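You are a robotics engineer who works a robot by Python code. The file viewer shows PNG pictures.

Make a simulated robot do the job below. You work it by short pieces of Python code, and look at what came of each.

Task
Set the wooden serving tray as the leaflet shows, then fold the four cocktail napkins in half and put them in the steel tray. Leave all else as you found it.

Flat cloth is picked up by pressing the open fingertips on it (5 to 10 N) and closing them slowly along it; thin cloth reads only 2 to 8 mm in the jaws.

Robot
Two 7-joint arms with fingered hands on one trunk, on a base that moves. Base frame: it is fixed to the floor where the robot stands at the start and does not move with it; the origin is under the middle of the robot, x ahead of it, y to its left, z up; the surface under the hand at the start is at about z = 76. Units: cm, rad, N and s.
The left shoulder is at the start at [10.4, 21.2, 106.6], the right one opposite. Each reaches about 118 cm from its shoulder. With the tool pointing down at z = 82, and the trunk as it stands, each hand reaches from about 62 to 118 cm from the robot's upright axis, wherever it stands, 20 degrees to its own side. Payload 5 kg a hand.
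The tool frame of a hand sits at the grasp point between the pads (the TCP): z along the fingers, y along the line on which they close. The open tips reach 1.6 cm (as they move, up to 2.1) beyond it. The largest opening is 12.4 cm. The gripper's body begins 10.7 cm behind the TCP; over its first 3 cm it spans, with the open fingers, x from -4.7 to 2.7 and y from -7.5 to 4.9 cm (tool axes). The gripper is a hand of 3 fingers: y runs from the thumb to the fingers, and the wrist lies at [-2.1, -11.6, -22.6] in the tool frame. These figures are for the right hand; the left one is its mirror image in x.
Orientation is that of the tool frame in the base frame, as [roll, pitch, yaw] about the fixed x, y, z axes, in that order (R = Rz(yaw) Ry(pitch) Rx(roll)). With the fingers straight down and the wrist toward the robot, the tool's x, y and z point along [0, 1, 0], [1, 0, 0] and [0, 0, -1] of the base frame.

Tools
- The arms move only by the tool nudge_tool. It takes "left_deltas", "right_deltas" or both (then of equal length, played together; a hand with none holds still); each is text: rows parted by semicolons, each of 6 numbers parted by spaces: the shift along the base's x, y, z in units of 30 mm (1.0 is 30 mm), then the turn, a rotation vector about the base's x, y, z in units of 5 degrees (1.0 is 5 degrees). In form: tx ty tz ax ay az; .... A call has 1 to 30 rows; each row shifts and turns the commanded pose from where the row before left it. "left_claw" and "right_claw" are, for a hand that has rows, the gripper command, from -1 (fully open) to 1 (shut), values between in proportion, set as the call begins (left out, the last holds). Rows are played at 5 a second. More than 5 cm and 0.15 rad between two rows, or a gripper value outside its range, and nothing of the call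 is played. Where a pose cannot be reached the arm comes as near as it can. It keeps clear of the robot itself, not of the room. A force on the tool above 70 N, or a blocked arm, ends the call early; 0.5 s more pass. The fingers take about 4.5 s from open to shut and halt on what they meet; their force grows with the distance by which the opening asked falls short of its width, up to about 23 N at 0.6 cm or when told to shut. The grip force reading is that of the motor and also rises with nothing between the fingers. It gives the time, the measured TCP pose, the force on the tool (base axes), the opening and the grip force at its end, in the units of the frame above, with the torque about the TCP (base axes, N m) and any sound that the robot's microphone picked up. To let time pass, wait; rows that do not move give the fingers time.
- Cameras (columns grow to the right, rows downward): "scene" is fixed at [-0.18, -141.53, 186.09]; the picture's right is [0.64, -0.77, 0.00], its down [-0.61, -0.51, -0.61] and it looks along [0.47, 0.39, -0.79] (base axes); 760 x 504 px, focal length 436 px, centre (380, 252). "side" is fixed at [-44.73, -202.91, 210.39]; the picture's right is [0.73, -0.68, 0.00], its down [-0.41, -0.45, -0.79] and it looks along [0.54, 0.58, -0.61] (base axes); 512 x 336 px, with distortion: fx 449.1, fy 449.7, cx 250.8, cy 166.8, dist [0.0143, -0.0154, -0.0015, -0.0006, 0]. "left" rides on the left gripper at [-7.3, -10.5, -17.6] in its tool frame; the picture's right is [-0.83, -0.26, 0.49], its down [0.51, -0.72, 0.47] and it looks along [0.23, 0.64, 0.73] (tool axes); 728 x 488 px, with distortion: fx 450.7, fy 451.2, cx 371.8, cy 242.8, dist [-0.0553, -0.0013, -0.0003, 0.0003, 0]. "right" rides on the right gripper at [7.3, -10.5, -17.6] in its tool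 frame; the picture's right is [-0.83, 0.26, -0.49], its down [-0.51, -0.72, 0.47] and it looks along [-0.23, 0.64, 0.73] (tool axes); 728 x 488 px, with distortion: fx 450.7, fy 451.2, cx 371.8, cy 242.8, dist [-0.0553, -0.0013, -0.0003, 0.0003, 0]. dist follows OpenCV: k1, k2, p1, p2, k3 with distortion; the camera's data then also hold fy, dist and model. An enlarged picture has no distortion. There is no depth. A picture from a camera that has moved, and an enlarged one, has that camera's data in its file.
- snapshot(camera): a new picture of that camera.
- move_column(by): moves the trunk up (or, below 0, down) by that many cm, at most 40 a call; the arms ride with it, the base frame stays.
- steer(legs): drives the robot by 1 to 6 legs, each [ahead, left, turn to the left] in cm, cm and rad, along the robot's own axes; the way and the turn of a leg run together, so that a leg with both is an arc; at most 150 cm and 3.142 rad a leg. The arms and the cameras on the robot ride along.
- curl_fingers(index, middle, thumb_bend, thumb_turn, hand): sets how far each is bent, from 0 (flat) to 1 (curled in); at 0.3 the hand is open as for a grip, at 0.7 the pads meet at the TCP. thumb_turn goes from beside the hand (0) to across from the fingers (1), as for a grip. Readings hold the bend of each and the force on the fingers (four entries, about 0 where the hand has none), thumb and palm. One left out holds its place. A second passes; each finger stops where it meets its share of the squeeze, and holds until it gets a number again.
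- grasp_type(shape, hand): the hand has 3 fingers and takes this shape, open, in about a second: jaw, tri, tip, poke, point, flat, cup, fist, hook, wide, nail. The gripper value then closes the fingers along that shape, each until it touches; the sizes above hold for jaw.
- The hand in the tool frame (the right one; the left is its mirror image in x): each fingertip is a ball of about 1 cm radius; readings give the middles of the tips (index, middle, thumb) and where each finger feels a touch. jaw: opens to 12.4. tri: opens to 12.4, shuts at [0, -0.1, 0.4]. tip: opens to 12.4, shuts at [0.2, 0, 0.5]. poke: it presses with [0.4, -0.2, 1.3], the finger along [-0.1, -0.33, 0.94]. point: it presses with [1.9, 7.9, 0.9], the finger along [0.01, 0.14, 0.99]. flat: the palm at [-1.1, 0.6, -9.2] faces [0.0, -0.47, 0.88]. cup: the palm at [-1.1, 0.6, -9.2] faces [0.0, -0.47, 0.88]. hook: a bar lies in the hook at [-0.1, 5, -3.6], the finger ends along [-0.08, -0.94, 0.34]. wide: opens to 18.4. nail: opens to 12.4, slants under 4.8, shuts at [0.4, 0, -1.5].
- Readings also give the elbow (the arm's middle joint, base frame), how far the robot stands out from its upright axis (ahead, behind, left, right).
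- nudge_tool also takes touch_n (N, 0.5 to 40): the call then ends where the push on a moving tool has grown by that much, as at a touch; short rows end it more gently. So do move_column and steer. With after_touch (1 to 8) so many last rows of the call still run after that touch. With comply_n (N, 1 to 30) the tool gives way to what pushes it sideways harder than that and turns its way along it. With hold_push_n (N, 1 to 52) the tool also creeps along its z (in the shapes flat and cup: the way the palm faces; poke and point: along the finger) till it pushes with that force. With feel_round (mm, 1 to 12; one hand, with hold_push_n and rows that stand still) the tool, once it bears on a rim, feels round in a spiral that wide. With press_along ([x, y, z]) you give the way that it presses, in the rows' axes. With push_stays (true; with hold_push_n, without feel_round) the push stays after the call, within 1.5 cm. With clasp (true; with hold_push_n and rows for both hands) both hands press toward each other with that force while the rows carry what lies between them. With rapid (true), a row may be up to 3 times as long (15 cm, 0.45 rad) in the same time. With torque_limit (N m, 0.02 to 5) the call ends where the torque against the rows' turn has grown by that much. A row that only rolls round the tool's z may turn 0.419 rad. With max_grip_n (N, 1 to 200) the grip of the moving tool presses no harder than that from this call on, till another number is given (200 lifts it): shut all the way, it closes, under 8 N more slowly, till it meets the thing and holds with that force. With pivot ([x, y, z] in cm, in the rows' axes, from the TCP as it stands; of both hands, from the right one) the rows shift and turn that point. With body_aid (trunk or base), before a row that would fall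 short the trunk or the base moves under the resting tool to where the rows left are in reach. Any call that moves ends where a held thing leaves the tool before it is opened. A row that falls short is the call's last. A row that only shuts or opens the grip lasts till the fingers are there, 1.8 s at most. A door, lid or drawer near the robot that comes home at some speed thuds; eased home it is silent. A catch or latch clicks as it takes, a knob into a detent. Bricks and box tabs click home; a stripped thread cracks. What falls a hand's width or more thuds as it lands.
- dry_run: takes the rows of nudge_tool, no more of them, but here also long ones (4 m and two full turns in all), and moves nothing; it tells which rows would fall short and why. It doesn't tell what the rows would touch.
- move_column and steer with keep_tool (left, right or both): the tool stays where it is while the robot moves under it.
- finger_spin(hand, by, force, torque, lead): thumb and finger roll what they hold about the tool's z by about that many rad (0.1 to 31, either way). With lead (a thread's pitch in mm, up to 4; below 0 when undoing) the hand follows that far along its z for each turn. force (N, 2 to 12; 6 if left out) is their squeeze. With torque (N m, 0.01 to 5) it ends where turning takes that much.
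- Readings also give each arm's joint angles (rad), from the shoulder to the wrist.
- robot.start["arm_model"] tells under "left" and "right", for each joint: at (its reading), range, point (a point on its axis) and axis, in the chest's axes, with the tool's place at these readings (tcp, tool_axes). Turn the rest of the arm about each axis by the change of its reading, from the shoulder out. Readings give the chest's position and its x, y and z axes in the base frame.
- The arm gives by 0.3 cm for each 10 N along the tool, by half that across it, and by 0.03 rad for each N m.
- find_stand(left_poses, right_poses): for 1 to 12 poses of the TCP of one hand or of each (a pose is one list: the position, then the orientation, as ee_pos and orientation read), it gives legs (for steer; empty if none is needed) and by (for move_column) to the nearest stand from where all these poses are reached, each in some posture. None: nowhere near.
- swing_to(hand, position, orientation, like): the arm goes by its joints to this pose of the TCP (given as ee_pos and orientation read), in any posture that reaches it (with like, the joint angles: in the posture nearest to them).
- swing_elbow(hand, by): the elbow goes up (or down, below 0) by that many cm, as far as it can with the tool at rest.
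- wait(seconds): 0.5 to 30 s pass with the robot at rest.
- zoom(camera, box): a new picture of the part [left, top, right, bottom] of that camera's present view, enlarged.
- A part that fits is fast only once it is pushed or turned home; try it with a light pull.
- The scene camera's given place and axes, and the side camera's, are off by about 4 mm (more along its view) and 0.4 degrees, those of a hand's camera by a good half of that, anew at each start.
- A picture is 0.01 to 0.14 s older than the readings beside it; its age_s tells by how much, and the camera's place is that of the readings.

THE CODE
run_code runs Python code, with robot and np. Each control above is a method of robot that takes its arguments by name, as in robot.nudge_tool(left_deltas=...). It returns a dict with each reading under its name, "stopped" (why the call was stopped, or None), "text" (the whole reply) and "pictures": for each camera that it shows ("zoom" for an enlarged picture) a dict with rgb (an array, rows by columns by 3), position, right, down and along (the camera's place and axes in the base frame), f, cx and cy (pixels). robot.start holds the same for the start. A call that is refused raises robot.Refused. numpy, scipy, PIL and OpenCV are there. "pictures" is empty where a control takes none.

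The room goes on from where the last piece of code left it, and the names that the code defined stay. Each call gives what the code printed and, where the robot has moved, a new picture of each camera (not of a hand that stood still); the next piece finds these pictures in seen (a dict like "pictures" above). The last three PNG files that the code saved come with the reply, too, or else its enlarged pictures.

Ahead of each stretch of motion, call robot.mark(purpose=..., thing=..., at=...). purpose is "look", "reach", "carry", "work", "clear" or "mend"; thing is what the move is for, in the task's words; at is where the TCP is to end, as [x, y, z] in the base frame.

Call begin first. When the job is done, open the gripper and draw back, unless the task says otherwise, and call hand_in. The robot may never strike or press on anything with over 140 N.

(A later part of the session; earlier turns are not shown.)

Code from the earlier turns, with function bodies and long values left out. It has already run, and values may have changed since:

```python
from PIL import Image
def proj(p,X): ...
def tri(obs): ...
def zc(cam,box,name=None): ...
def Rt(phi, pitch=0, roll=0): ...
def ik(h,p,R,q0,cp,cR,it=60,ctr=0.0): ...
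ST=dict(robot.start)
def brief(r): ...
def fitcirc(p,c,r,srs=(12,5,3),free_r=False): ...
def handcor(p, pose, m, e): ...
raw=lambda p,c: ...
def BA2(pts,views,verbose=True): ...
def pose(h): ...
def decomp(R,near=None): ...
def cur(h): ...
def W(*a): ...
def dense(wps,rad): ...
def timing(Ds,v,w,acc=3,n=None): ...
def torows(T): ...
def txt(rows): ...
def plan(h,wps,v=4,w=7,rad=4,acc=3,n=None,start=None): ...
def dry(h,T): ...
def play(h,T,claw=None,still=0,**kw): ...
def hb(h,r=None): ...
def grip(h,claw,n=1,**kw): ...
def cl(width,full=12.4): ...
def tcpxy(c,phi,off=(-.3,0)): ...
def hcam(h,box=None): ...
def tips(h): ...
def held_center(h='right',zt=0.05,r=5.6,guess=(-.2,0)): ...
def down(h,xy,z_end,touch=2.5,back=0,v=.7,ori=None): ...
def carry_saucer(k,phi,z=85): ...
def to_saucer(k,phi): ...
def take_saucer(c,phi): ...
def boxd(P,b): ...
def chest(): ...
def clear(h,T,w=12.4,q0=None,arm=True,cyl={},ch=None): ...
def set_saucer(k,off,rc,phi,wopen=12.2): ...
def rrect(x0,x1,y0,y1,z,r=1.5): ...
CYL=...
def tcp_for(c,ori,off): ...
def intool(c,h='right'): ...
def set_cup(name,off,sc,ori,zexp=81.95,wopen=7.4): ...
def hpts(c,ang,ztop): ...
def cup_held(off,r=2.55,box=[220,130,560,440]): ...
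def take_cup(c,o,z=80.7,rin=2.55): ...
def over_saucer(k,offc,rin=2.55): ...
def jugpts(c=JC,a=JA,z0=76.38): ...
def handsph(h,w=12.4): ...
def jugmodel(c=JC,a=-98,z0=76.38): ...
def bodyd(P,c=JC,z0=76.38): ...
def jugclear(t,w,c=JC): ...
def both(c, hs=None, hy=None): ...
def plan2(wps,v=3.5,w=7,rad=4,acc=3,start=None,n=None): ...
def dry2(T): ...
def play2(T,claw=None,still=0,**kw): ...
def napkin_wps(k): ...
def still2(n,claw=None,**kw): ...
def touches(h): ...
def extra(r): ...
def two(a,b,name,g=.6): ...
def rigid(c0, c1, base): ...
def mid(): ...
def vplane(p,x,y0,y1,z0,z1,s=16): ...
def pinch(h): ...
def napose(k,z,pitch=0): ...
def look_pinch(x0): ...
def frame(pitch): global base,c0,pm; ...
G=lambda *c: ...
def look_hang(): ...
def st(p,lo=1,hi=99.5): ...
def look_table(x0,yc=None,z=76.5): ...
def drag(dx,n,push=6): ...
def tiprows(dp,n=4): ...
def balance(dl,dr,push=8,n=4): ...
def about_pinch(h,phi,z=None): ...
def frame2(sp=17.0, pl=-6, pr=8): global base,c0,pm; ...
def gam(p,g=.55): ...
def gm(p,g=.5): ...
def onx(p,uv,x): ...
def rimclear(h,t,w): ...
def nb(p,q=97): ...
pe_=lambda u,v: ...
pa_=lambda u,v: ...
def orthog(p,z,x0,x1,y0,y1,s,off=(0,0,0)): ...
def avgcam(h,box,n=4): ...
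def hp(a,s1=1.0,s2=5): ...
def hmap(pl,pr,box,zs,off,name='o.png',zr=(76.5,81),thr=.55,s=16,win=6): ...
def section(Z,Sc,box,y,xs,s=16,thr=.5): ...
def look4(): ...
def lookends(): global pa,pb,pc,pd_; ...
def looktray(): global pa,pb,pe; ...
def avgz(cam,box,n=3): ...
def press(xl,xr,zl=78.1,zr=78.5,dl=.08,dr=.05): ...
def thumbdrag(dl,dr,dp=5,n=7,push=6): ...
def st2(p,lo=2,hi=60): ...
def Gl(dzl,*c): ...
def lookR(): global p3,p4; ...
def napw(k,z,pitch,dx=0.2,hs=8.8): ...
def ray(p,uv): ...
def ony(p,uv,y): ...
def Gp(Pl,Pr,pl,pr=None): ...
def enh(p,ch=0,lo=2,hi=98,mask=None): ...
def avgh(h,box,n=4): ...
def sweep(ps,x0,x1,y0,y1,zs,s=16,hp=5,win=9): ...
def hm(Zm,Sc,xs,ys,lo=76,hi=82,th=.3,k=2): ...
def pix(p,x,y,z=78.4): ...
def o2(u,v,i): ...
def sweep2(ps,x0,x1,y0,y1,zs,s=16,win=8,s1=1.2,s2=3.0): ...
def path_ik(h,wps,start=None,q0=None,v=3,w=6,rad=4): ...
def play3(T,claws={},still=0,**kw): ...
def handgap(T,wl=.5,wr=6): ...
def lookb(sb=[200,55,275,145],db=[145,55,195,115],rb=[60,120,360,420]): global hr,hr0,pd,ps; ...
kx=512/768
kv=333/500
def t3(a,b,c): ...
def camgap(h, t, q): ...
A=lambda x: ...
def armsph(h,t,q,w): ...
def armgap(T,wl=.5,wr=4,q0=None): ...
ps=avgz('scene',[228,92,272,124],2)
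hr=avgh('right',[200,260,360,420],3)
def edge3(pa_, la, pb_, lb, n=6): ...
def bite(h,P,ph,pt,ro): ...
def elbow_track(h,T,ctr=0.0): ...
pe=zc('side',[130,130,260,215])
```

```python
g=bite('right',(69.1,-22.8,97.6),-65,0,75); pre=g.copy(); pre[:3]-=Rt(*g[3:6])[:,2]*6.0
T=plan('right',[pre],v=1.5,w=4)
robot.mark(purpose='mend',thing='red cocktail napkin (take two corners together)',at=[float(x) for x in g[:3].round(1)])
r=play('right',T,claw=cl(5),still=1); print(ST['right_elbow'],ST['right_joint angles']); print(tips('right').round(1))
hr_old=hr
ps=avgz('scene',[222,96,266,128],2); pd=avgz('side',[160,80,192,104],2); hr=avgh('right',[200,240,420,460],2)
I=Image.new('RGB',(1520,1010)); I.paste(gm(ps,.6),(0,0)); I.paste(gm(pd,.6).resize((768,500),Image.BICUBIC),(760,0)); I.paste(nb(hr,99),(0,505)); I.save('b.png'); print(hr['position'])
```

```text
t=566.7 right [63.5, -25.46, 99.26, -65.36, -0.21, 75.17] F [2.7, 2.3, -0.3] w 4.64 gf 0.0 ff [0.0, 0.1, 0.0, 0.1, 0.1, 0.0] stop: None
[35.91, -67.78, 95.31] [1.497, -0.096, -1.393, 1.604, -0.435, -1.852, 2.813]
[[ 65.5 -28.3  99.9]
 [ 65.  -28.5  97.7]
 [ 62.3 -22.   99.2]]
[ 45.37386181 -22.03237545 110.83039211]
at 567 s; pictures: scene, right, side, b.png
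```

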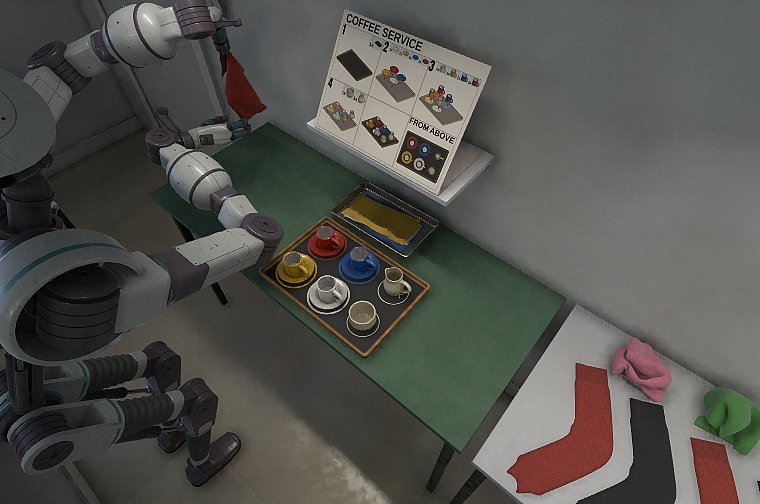

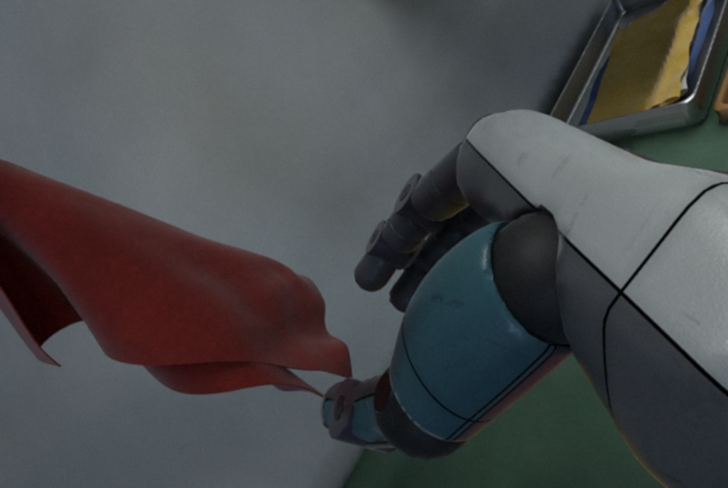

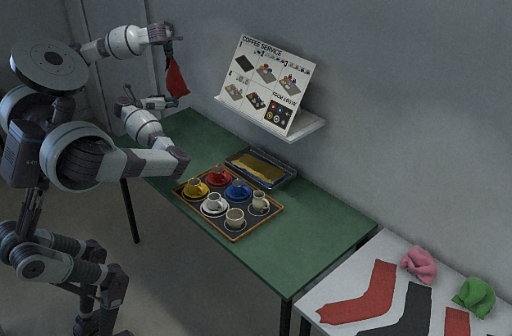

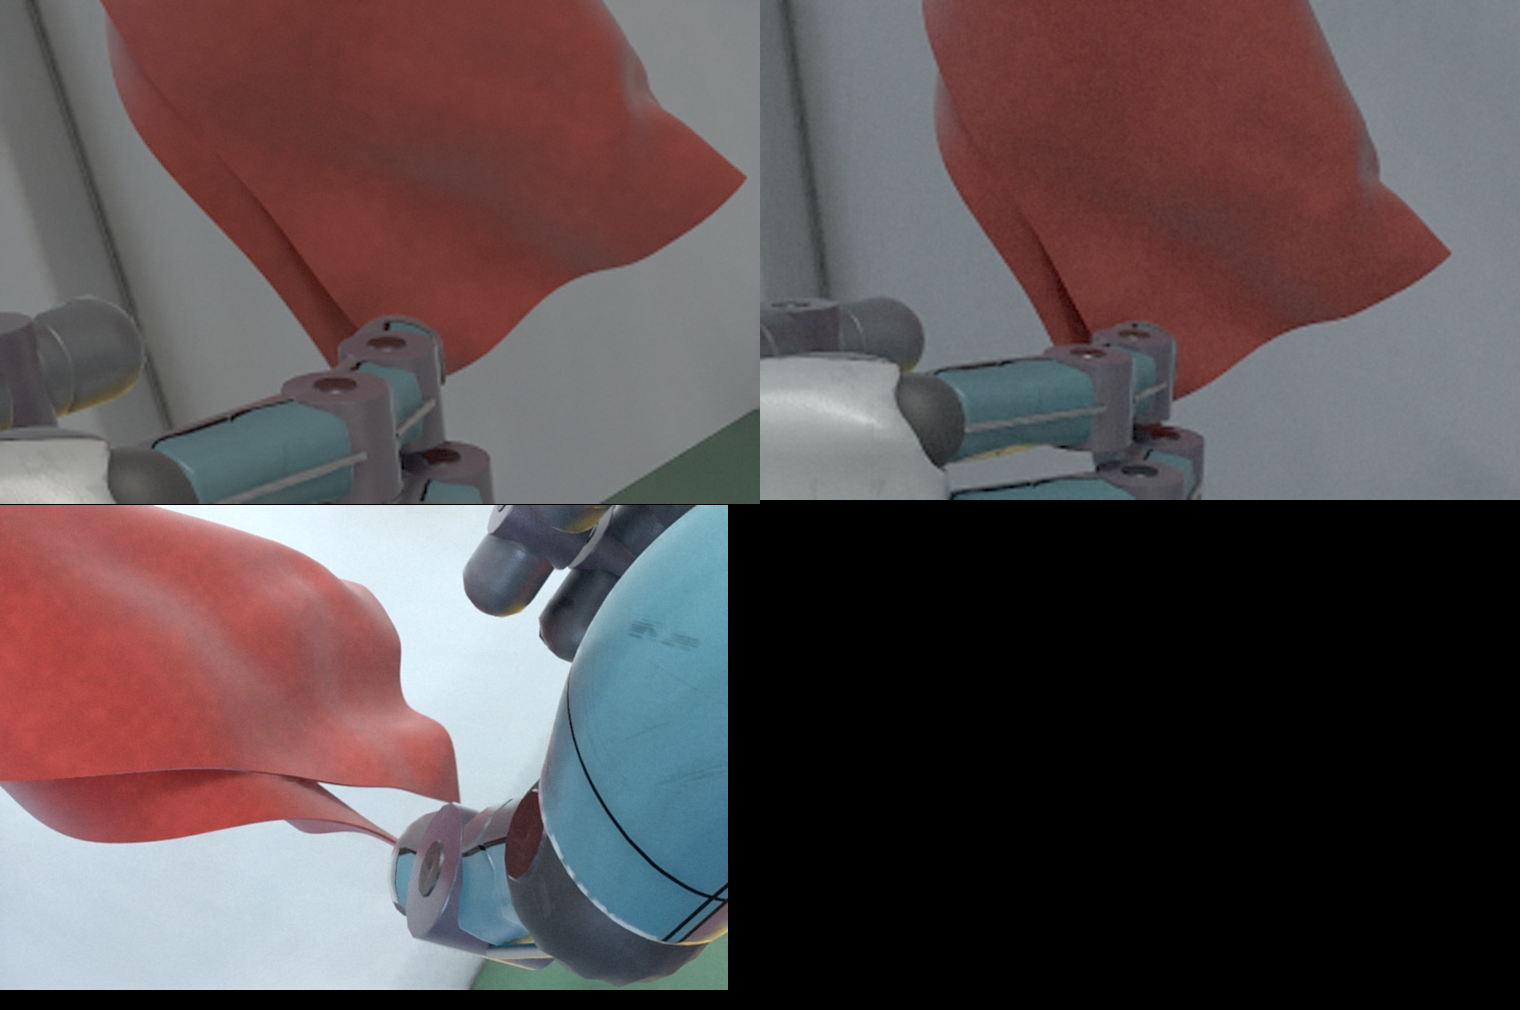

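```python
print('C by hand cam',tri([(hr_old,(494,349)),(hr,(459,298))]))
t=tips('right'); print('thumb proj scene',proj(ps,t).round(0),'side',(proj(pd,t)/[kx,kv]+[760,0]).round(0),'right',proj(hr,t).round(0))
for nm,X in(('C',(68.2,-23.7,95.7)),('B',(67.2,-22,95.7)),('Bhem',(66.2,-21.9,98.6)),('Chem',(66.6,-23.1,98.9))): print(nm,proj(hr,A(X)).round(0)+[0,505])
print('B hem',edge3(ps,[(320,350),(290,308),(250,258),(200,205),(140,130)],hr,[(440,365),(395,340),(350,322),(290,315),(220,322),(130,337),(60,322),(0,280)]))
print('C hem',edge3(ps,[(350,322),(310,272),(260,203)],hr,[(459,298),(400,284),(320,276),(240,266),(150,266),(0,275)]))
```

```text
C by hand cam (array([ 69.01212706, -23.36433312,  95.4380493 ]), [array([-1.1, -1.5]), array([1.2, 1.1])])
thumb proj scene [[415. 353.]
 [425. 454.]
 [112. 335.]] side [[1152.  354.]
 [1147.  441.]
 [ 898.  330.]] right [[513.  69.]
 [585. 114.]
 [453. 358.]]
C [475. 796.]
B [458. 865.]
Bhem [391. 826.]
Chem [403. 771.]
B hem [([67.2, -21.7, 96.1], np.float64(2.5)), ([66.8, -21.6, 97.3], np.float64(0.7)), ([66.3, -21.5, 98.8], np.float64(0.7)), ([65.7, -21.2, 100.3], np.float64(1.1)), ([65.3, -20.4, 102.0], np.float64(1.0))]
C hem [([67.3, -23.0, 97.4], np.float64(0.9)), ([66.9, -22.7, 98.6], np.float64(0.5)), ([66.6, -22.0, 100.2], np.float64(1.1))]
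at 567 s; pictures: none, as the robot has not moved
```

```python
g=bite('right',(69.3,-22.9,97.5),-65,0,75)
T=plan('right',[g],v=1.3,w=4)
r=play('right',T,still=1)
hr=hcam('right',[200,220,440,460]); ps=zc('scene',[222,96,266,128]); pd=zc('side',[160,80,192,104])
I=Image.new('RGB',(1520,1010)); I.paste(gm(ps,.6),(0,0)); I.paste(gm(pd,.6).resize((768,500),Image.BICUBIC),(760,0)); I.paste(nb(hr,99),(0,505)); I.save('b.png'); print(tips('right').round(1))
```

```text
t=572.8 right [68.91, -23.03, 97.65, -64.99, -0.01, 74.71] F [2.5, 1.9, -0.4] w 4.64 gf 0.0 ff [0.0, 0.0, 0.0, 0.0, 0.0, 0.0] stop: None
[[ 71.  -25.9  98.3]
 [ 70.4 -26.1  96.1]
 [ 67.7 -19.6  97.6]]
at 573 s; pictures: scene, right, side, b.png
```

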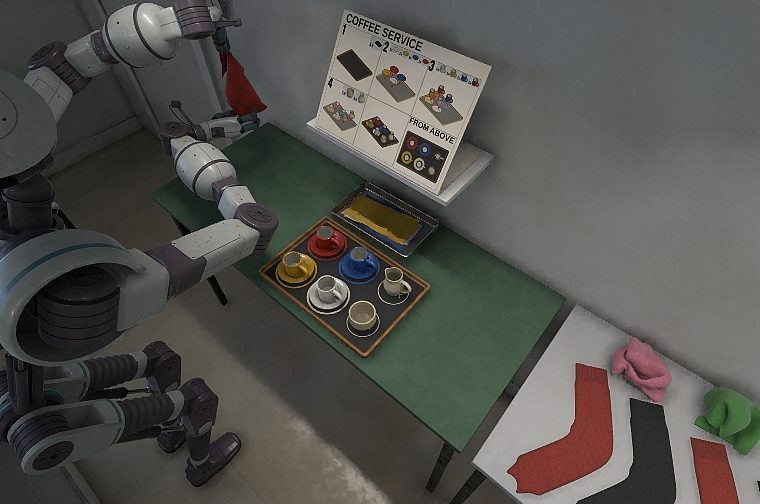

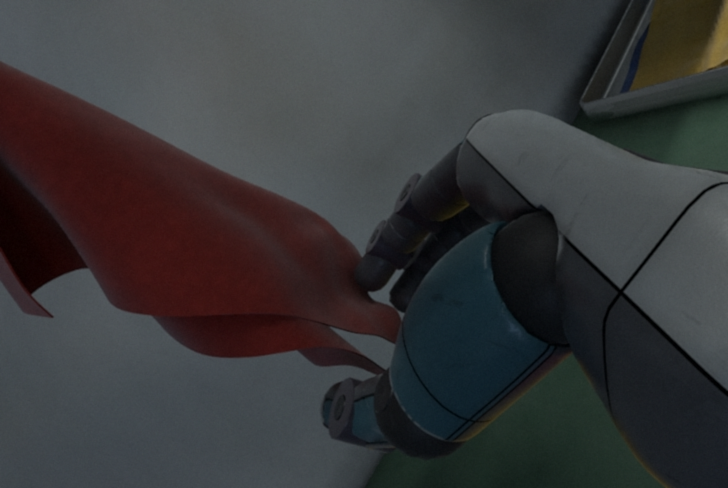

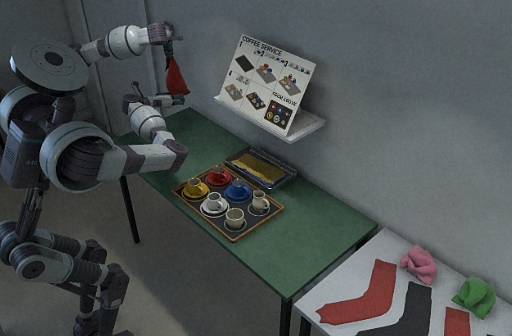

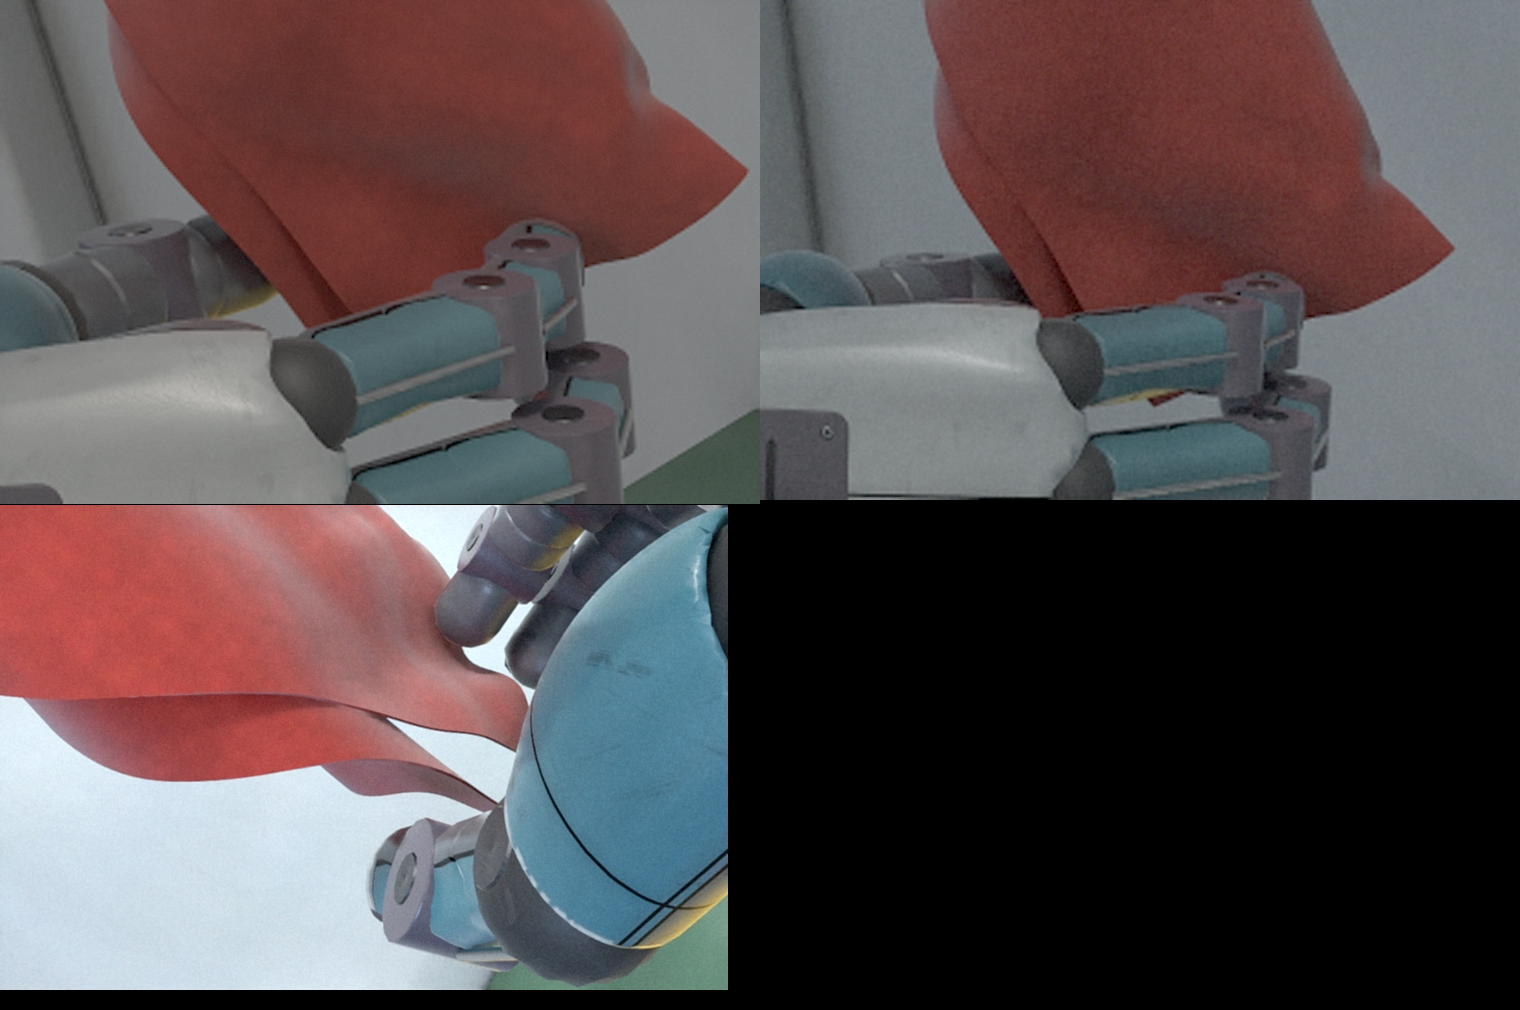

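```python
s=cur('right'); T=np.linspace(s,s+A([-.35,-.25,0,0,0,0]),5)
r=play('right',T,claw=1.0,still=8); print(tips('right').round(1),ST['right_fingertips'])
hr=hcam('right',[200,220,440,460]); ps=zc('scene',[222,96,266,128]); pd=zc('side',[160,80,192,104])
I=Image.new('RGB',(1520,1010)); I.paste(gm(ps,.6),(0,0)); I.paste(gm(pd,.6).resize((768,500),Image.BICUBIC),(760,0)); I.paste(nb(hr,99),(0,505)); I.save('b.png')
```

```text
t=579.2 right [68.56, -23.28, 97.67, -64.99, -0.01, 74.71] F [2.3, 2.0, -0.2] w 0.0 gf 22.7 ff [0.1, 0.0, 0.0, 0.0, 0.1, 0.1] stop: None
[[ 69.3 -23.3  98.2]
 [ 68.6 -23.5  96.1]
 [ 68.3 -22.   97.4]] [[0.72, 0.32, 0.48], [-1.49, 0.25, 0.35], [-0.13, -1.22, 0.37]]
at 579 s; pictures: scene, right, side, b.png
```

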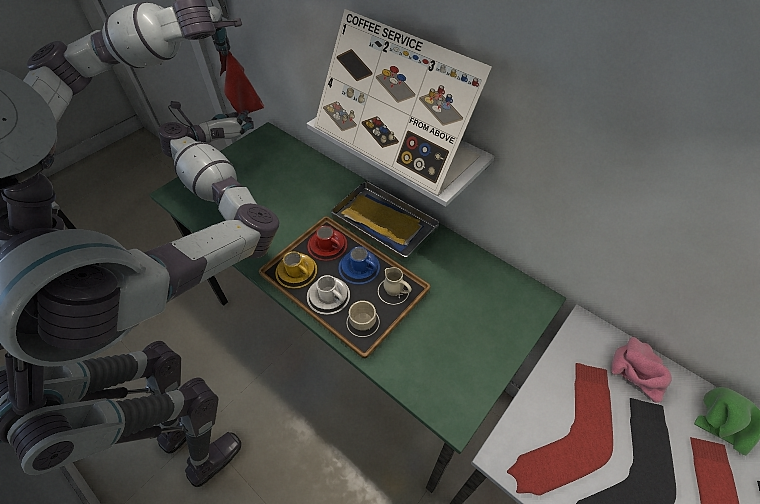

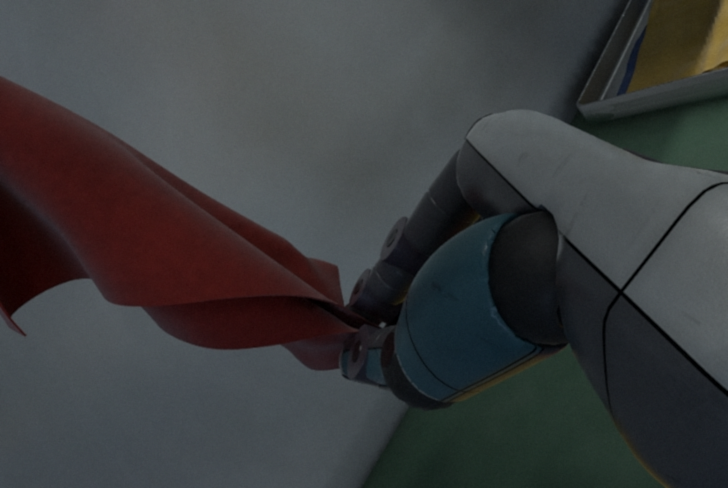

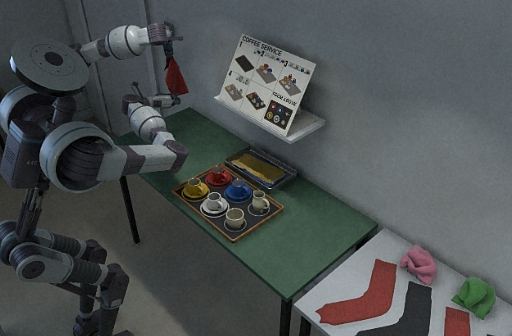

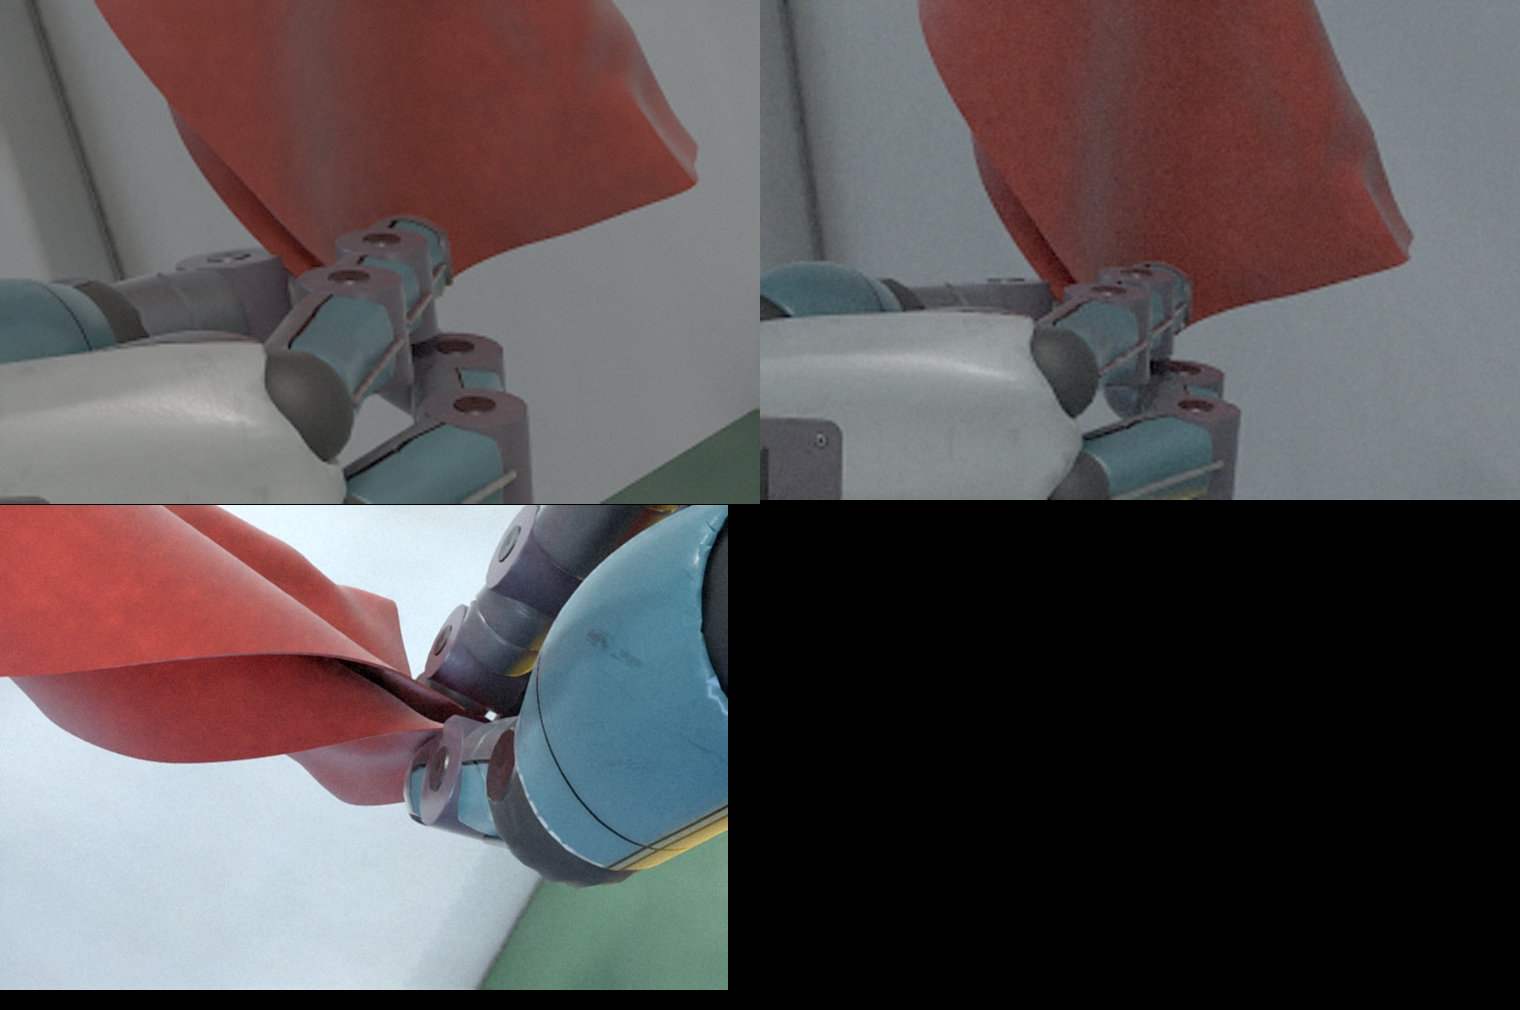

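```python
wps=[{'left':A([67,-17,115,12,25,-5]),'right':A([66,-31,102,-25,12,45])},
     {'left':A([64,-15.5,107,-10,22,-12]),'right':A([64,-34.5,107,12,18,8])},
     {'left':A([61,-19,99,3,10,-35]),'right':A([64,-32,113,32,8,-28])}]
T=plan2(wps,v=1.6,w=6,rad=3); print(len(T['left']),armgap(T,.5,.5),armgap.q)
for h in T: print(h,clear(h,T[h],.5,cyl=CYL),elbow_track(h,T[h]))
print(np.linalg.norm(T['left'][:,:3]-T['right'][:,:3],axis=1).round(1))
print(max(np.linalg.norm(torows(T[h])[:,3:],axis=1).max()*5 for h in T))
print(dry2(T))
T5=plan2([{'left':A([52,-16,97,45,0,-60]),'right':A([64,-32,115,50,0,-55])}],start={h:T[h][-1] for h in T})
print(armgap(T5,4,.5,q0=armgap.q),armgap.q)
```

```text
29 (5.8, 11, 15, 15) {'left': array([ 1.60829888,  1.4235645 , -1.19481322,  1.94507679,  1.50004786,
       -0.50468373,  0.70251663]), 'right': array([ 2.21345691,  0.08158541, -1.47207271,  1.63837692,  0.79889116,
       -1.58522347,  0.82577617])}
left {'jmargin': 0.03, 'ikerr': 0.0} (array([  5.8,  13.2, 118.5]), np.float64(50.7), array([ 1.8 ,  1.43, -1.41,  1.95,  1.51, -0.47,  0.71]), np.float64(0.57))
right {'ycup': (2.9, 8, 23), 'wcup': (5.7, 11, 23), 'yh': (4.4, 10, 23), 'jmargin': 0.23, 'ikerr': 0.0} (array([ 43.1, -76.4, 131.2]), np.float64(7.8), array([ 2.3 ,  0.09, -1.57,  1.64,  0.88, -1.51,  0.89]), np.float64(0.49))
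[21.6 21.4 21.  20.5 20.  19.7 19.4 19.3 19.  18.8 18.6 18.4 18.2 18.1
 18.  17.7 17.6 17.8 17.8 17.9 17.9 17.8 17.7 17.6 17.5 17.8 18.4 19.
 19.3]
6.003196541363036
every row is in reach
left fingertips at the last pose, as now bent (base frame): [[61.4, -20.1, 99.2], [61.6, -18.0, 97.9], [60.0, -19.3, 98.3]]
right fingertips at the last pose, as now bent (base frame): [[64.2, -31.2, 112.2], [65.1, -33.1, 113.4], [63.2, -32.8, 112.5]]
(9.0, 2, 15, 15) {'left': array([ 1.5210566 ,  1.66671134, -1.42144948,  2.32018496, -0.00969169,
       -0.58657843,  2.79945389]), 'right': array([ 2.3204314 ,  0.03779491, -1.61950282,  1.68673021,  0.70509121,
       -1.56236492,  0.46792035])}
at 583 s; pictures: scene, side
```

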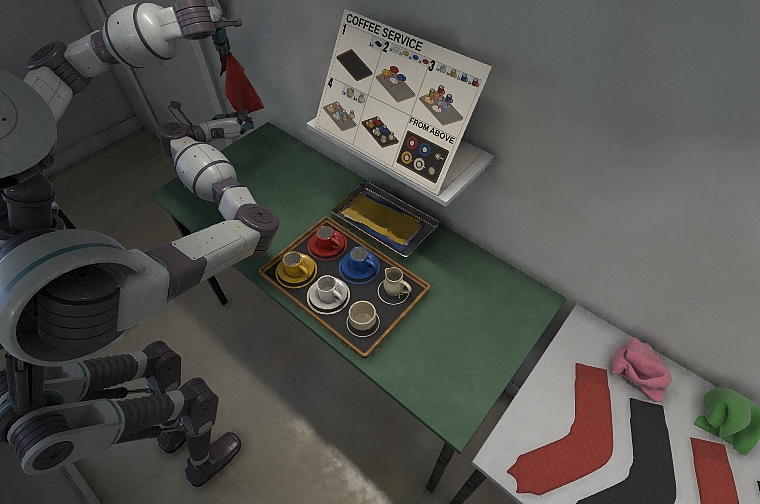

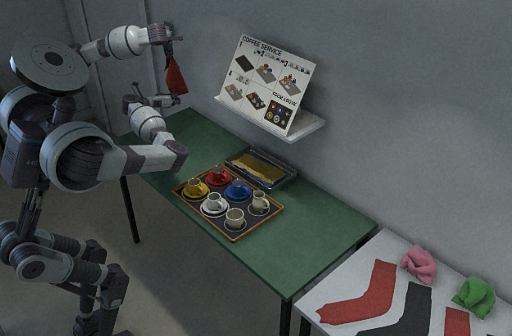

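```python
robot.mark(purpose='mend',thing='red cocktail napkin (hang it from the matched corners)',at=[64,-32,113])
r=play3(T,still=2); print(ST['left_elbow'],ST['right_elbow'],ST['left_joint angles'],ST['right_joint angles'])
lookb(sb=[195,60,285,150],db=[140,60,205,120],rb=[0,0,728,488])
```

```text
t=589.4 left [61.03, -18.97, 98.95, 3.32, 10.11, -35.12] F [-0.1, 0.2, 0.4] w 0.0 gf 22.7 ff [0.0, 0.0, 0.0, 0.0, 0.1, 0.1] stop: None
t=589.4 right [63.98, -31.92, 112.93, 32.1, 7.81, -27.67] F [1.9, 1.9, -0.7] w 0.0 gf 22.9 ff [0.0, 0.0, 0.0, 0.0, 0.0, 0.0] stop: None
[5.69, 13.19, 118.0] [42.9, -76.4, 132.32] [1.714, 1.428, -1.318, 1.946, 1.496, -0.482, 0.719] [2.325, 0.086, -1.599, 1.637, 0.906, -1.487, 0.908]
at 590 s; pictures: scene, right, left, side, b.png
```

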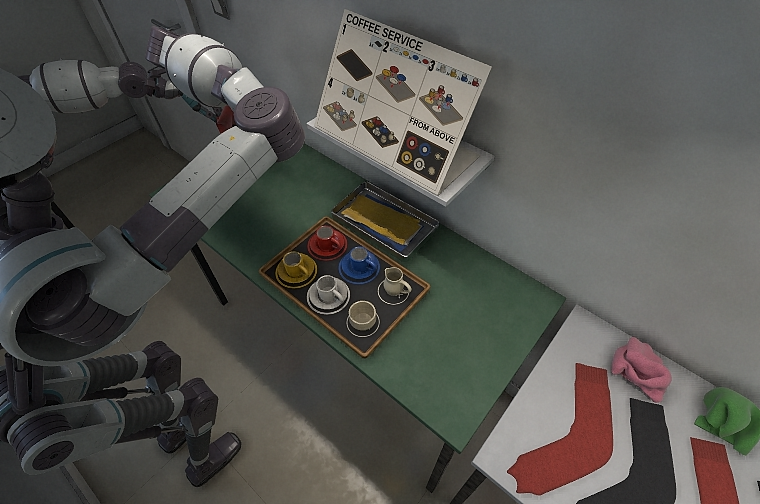

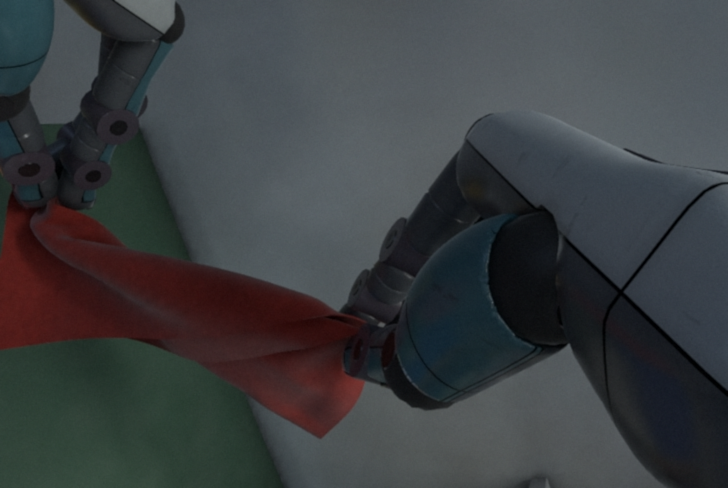

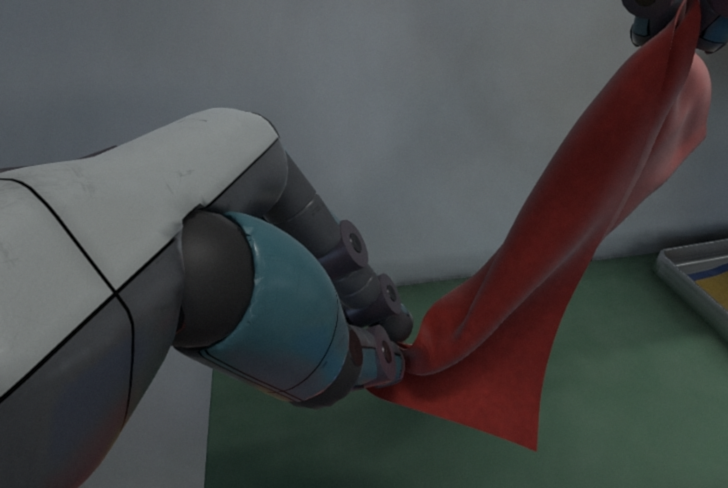

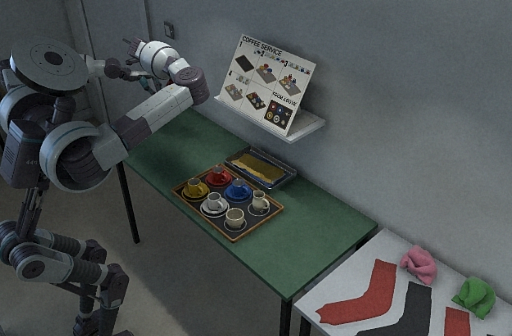

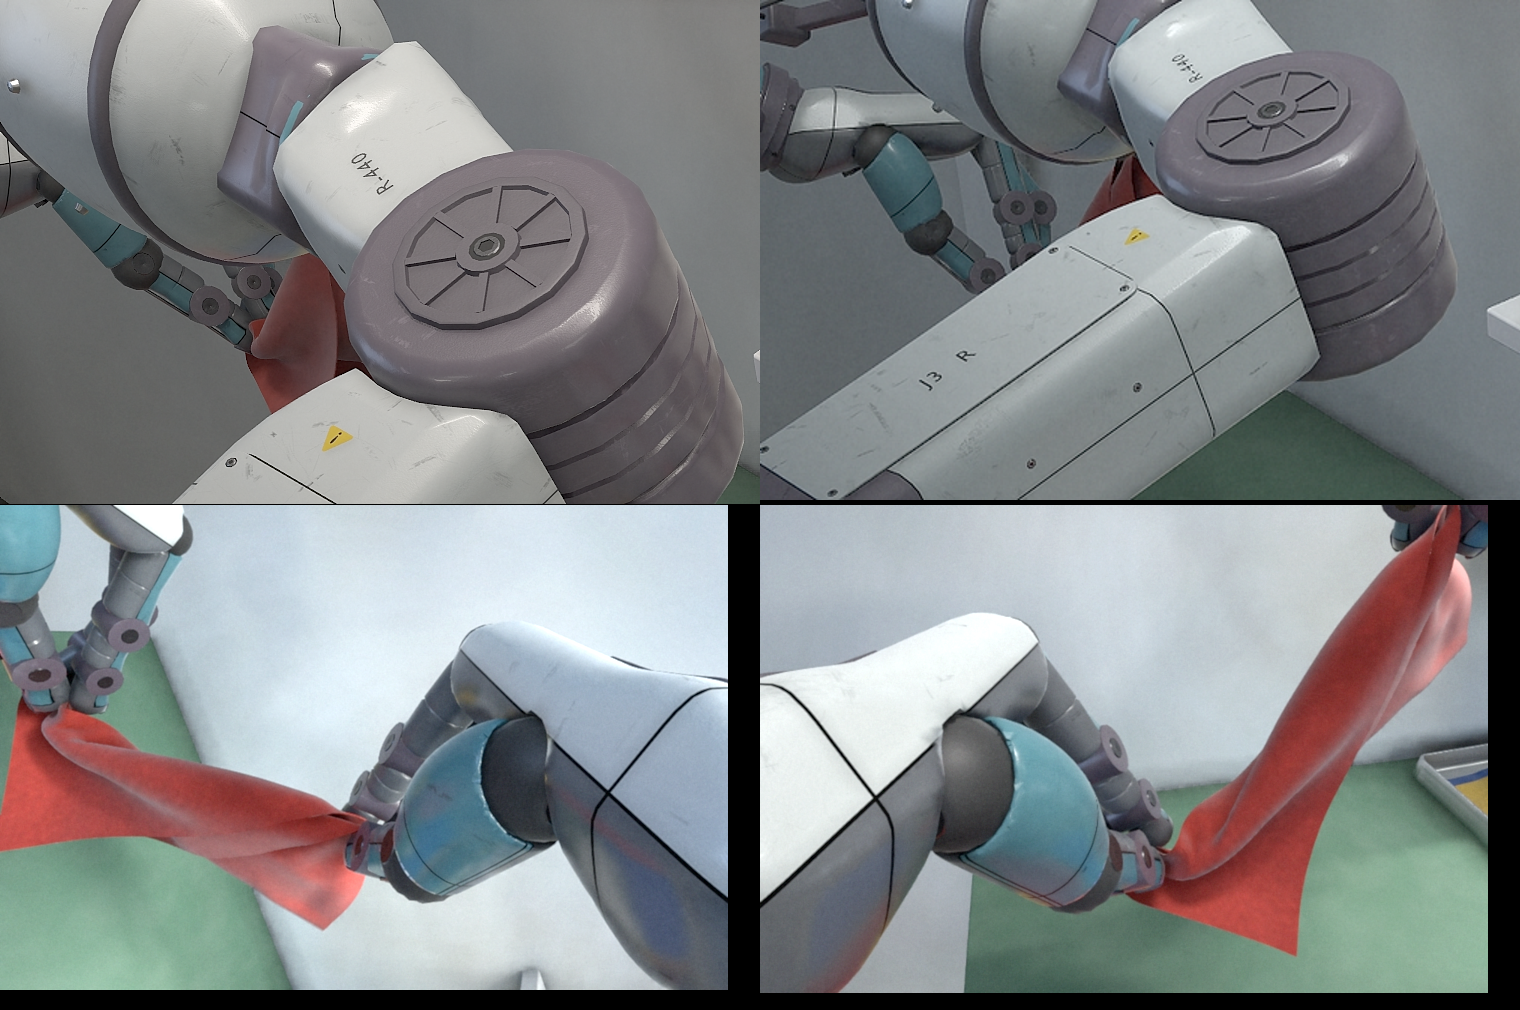

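```python
wps=[{'left':A([54,-15,98.5,30,0,-56]),'right':A([64,-32,114.5,42,0,-50])}]
T=plan2(wps,v=1.5,w=4.5,rad=3)
T={h:np.r_[np.repeat(T[h][:1],4,0),T[h]] for h in T}
print(len(T['left']),armgap(T,6,.5),[elbow_track(h,T[h]) for h in T],[clear(h,T[h],6,cyl=CYL) for h in T]); print(dry2(T).split('\n')[0])
r=play3(T,{'left':cl(6)},still=6); print(ST['left_elbow'],ST['right_elbow'],ST['left_joint angles'],ST['right_joint angles'])
lookb(sb=[195,60,285,150],db=[140,60,205,120],rb=[0,0,728,488])
```

```text
15 (9.2, 6, 15, 15) [(array([ -4.6,  14.3, 121.6]), np.float64(50.7), array([ 1.66,  1.66, -1.45,  2.16,  0.68, -0.27,  2.01]), np.float64(0.35)), (array([ 41.4, -71.7, 136.6]), np.float64(42.4), array([ 2.43, -0.01, -1.72,  1.61,  0.88, -1.54,  0.64]), np.float64(0.39))] [{'jmargin': 0.35, 'ikerr': 0.0}, {'jmargin': 0.4, 'ikerr': 0.0}]
every row is in reach
t=598.7 left [53.95, -14.99, 98.5, 29.78, 0.37, -55.69] F [0.0, 0.2, 0.1] w 5.92 gf 0.1 ff [0.0, 0.0, 0.0, 0.0, 0.1, 0.0] stop: None
t=598.7 right [63.96, -32.03, 114.52, 42.09, 0.02, -50.31] F [2.7, 3.7, -0.5] w 0.0 gf 22.7 ff [0.0, 0.0, 0.0, 0.0, 0.1, 0.0] stop: None
[-4.7, 14.2, 121.6] [41.4, -71.7, 136.4] [1.653, 1.662, -1.442, 2.159, 0.679, -0.272, 2.004] [2.426, -0.012, -1.721, 1.611, 0.88, -1.545, 0.634]
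at 599 s; pictures: scene, right, left, side, b.png
```

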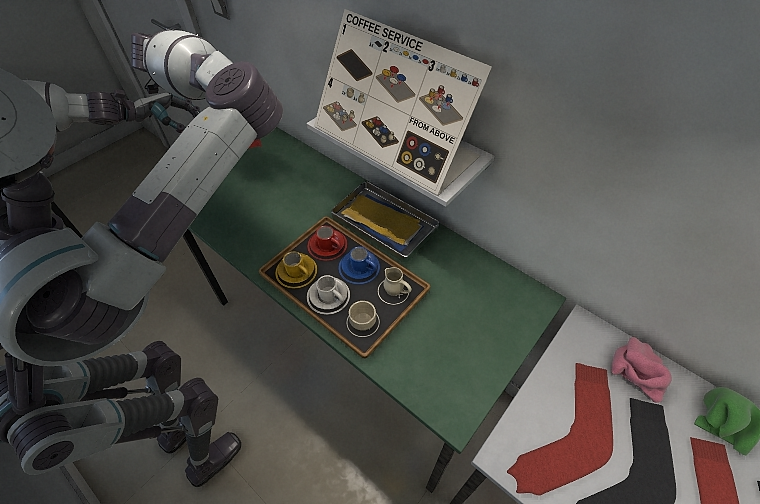

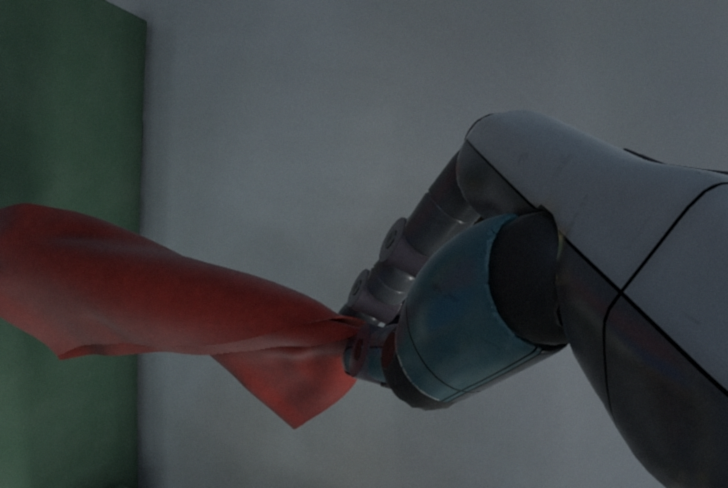

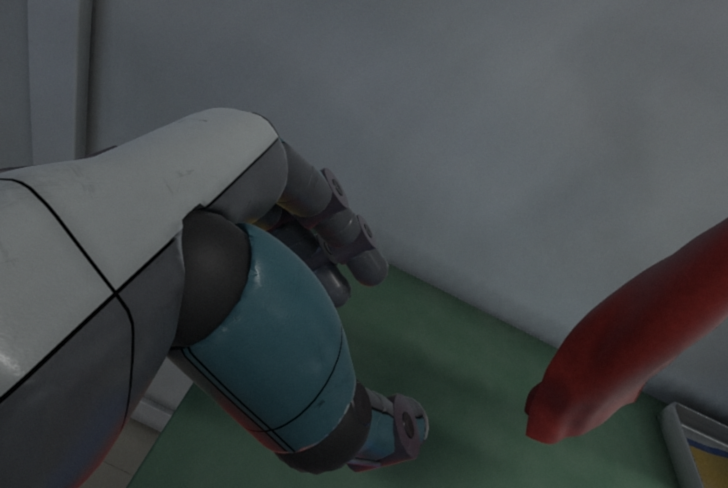

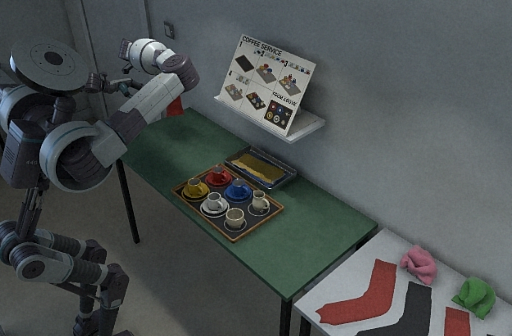

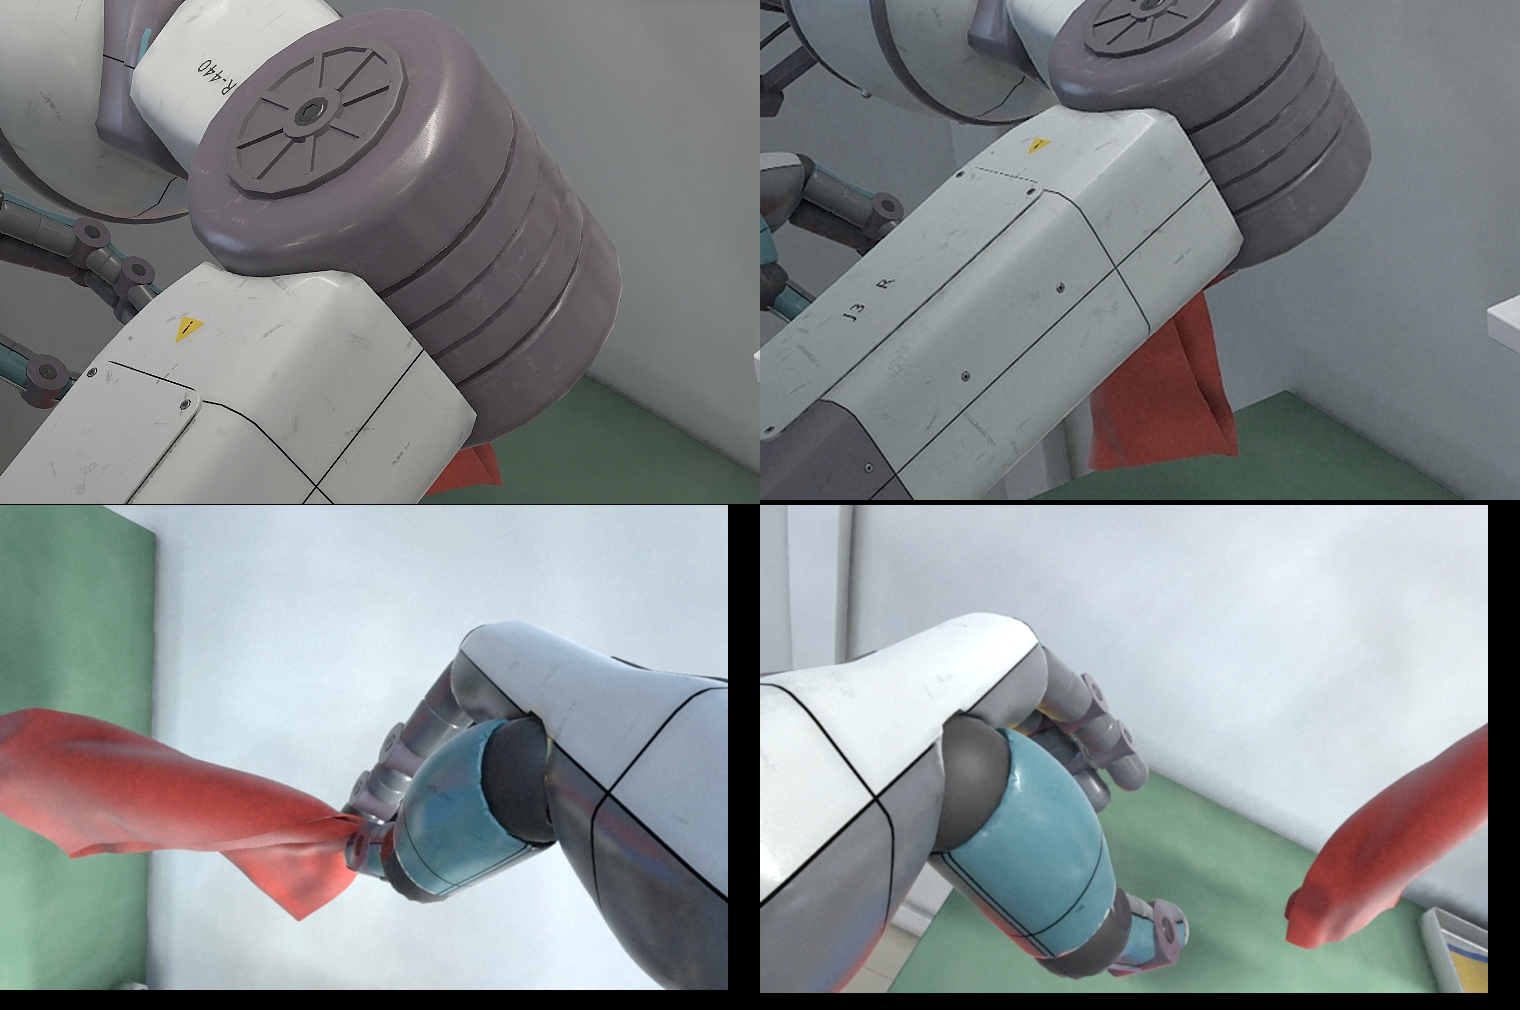

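```python
pd=avgz('side',[160,92,192,120],2); ps=avgz('scene',[240,132,270,156],2); hl=avgh('left',[480,300,700,470],2); hr=avgh('right',[0,180,260,400],2)
I=Image.new('RGB',(1520,1010)); I.paste(gm(ps,.6),(0,0)); I.paste(gm(pd,.6).resize((768,500),Image.BICUBIC),(760,0)); I.paste(nb(hr,99),(0,505)); I.paste(nb(hl,99),(760,505)); I.save('b.png')
for P in([56,-24,114.5],[52,-26,114.5]):
  for ph in(130,150,170):
    for ro,pt in((-50,0),(-60,0)):
        tg=A([*P,ph,pt,ro]); T=plan('right',[tg],v=2,w=6); res=clear('right',T,.5,cyl=CYL); e=elbow_track('right',T)
        print(P,ph,ro,{k:(v[0] if isinstance(v,tuple) else v) for k,v in res.items()},e[0],e[2],camgap('right',tg,e[2]))
```

```text
[56, -24, 114.5] 130 -50 {'jmargin': 0.39, 'ikerr': 0.0} [ 41.9 -86.4 131.5] [ 2.32  0.3  -1.64  1.74  1.86 -0.5  -1.18] 6.4
[56, -24, 114.5] 130 -60 {'jmargin': 0.39, 'ikerr': 0.0} [ 36.5 -83.  146. ] [ 2.68  0.21 -2.11  1.83  1.15  0.1  -0.32] 8.1
[56, -24, 114.5] 150 -50 {'leaflet': 5.4, 'jmargin': 0.39, 'ikerr': 0.0} [ 43.4 -84.6 122.8] [ 2.11  0.26 -1.4   1.56  2.18 -0.87 -1.79] 5.0
[56, -24, 114.5] 150 -60 {'leaflet': 5.8, 'jmargin': 0.39, 'ikerr': 0.0} [ 33.  -74.4 151.7] [ 2.84  0.02 -2.44  1.64  1.01  0.74 -0.18] 8.7
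[56, -24, 114.5] 170 -50 {'shelf': 5.9, 'leaflet': 2.4, 'jmargin': 0.39, 'ikerr': 0.0} [ 44.1 -79.6 120.3] [ 2.05  0.15 -1.31  1.32  2.35 -1.25 -2.16] 4.2
[56, -24, 114.5] 170 -60 {'shelf': 4.2, 'leaflet': 2.3, 'jmargin': 0.39, 'ikerr': 0.0} [ 43.7 -82.  117. ] [ 1.98  0.2  -1.27  1.39  2.38 -1.15 -2.29] 5.2
[52, -26, 114.5] 130 -50 {'jmargin': 0.39, 'ikerr': 0.0} [ 40.5 -88.7 134.3] [ 2.39  0.35 -1.7   1.87  1.79 -0.43 -1.05] 6.7
[52, -26, 114.5] 130 -60 {'jmargin': 0.39, 'ikerr': 0.0} [ 37.4 -87.6 142.8] [ 2.61  0.32 -1.99  1.95  1.03 -0.05 -0.28] 8.4
[52, -26, 114.5] 150 -50 {'jmargin': 0.39, 'ikerr': 0.0} [ 42.7 -87.9 124. ] [ 2.14  0.33 -1.44  1.7   2.17 -0.8  -1.72] 5.0
[52, -26, 114.5] 150 -60 {'jmargin': 0.39, 'ikerr': 0.0} [ 32.  -77.6 152.9] [ 2.87  0.09 -2.41  1.78  1.02  0.68 -0.23] 8.6
[52, -26, 114.5] 170 -50 {'leaflet': 4.2, 'jmargin': 0.39, 'ikerr': 0.0} [ 43.7 -83.3 120.4] [ 2.06  0.23 -1.32  1.48  2.36 -1.18 -2.1 ] 4.9
[52, -26, 114.5] 170 -60 {'leaflet': 3.8, 'jmargin': 0.39, 'ikerr': 0.0} [ 34.  -73.6 150.5] [ 2.81 -0.   -2.47  1.55  0.78  1.09 -0.16] 8.4
at 599 s; pictures: b.png
```

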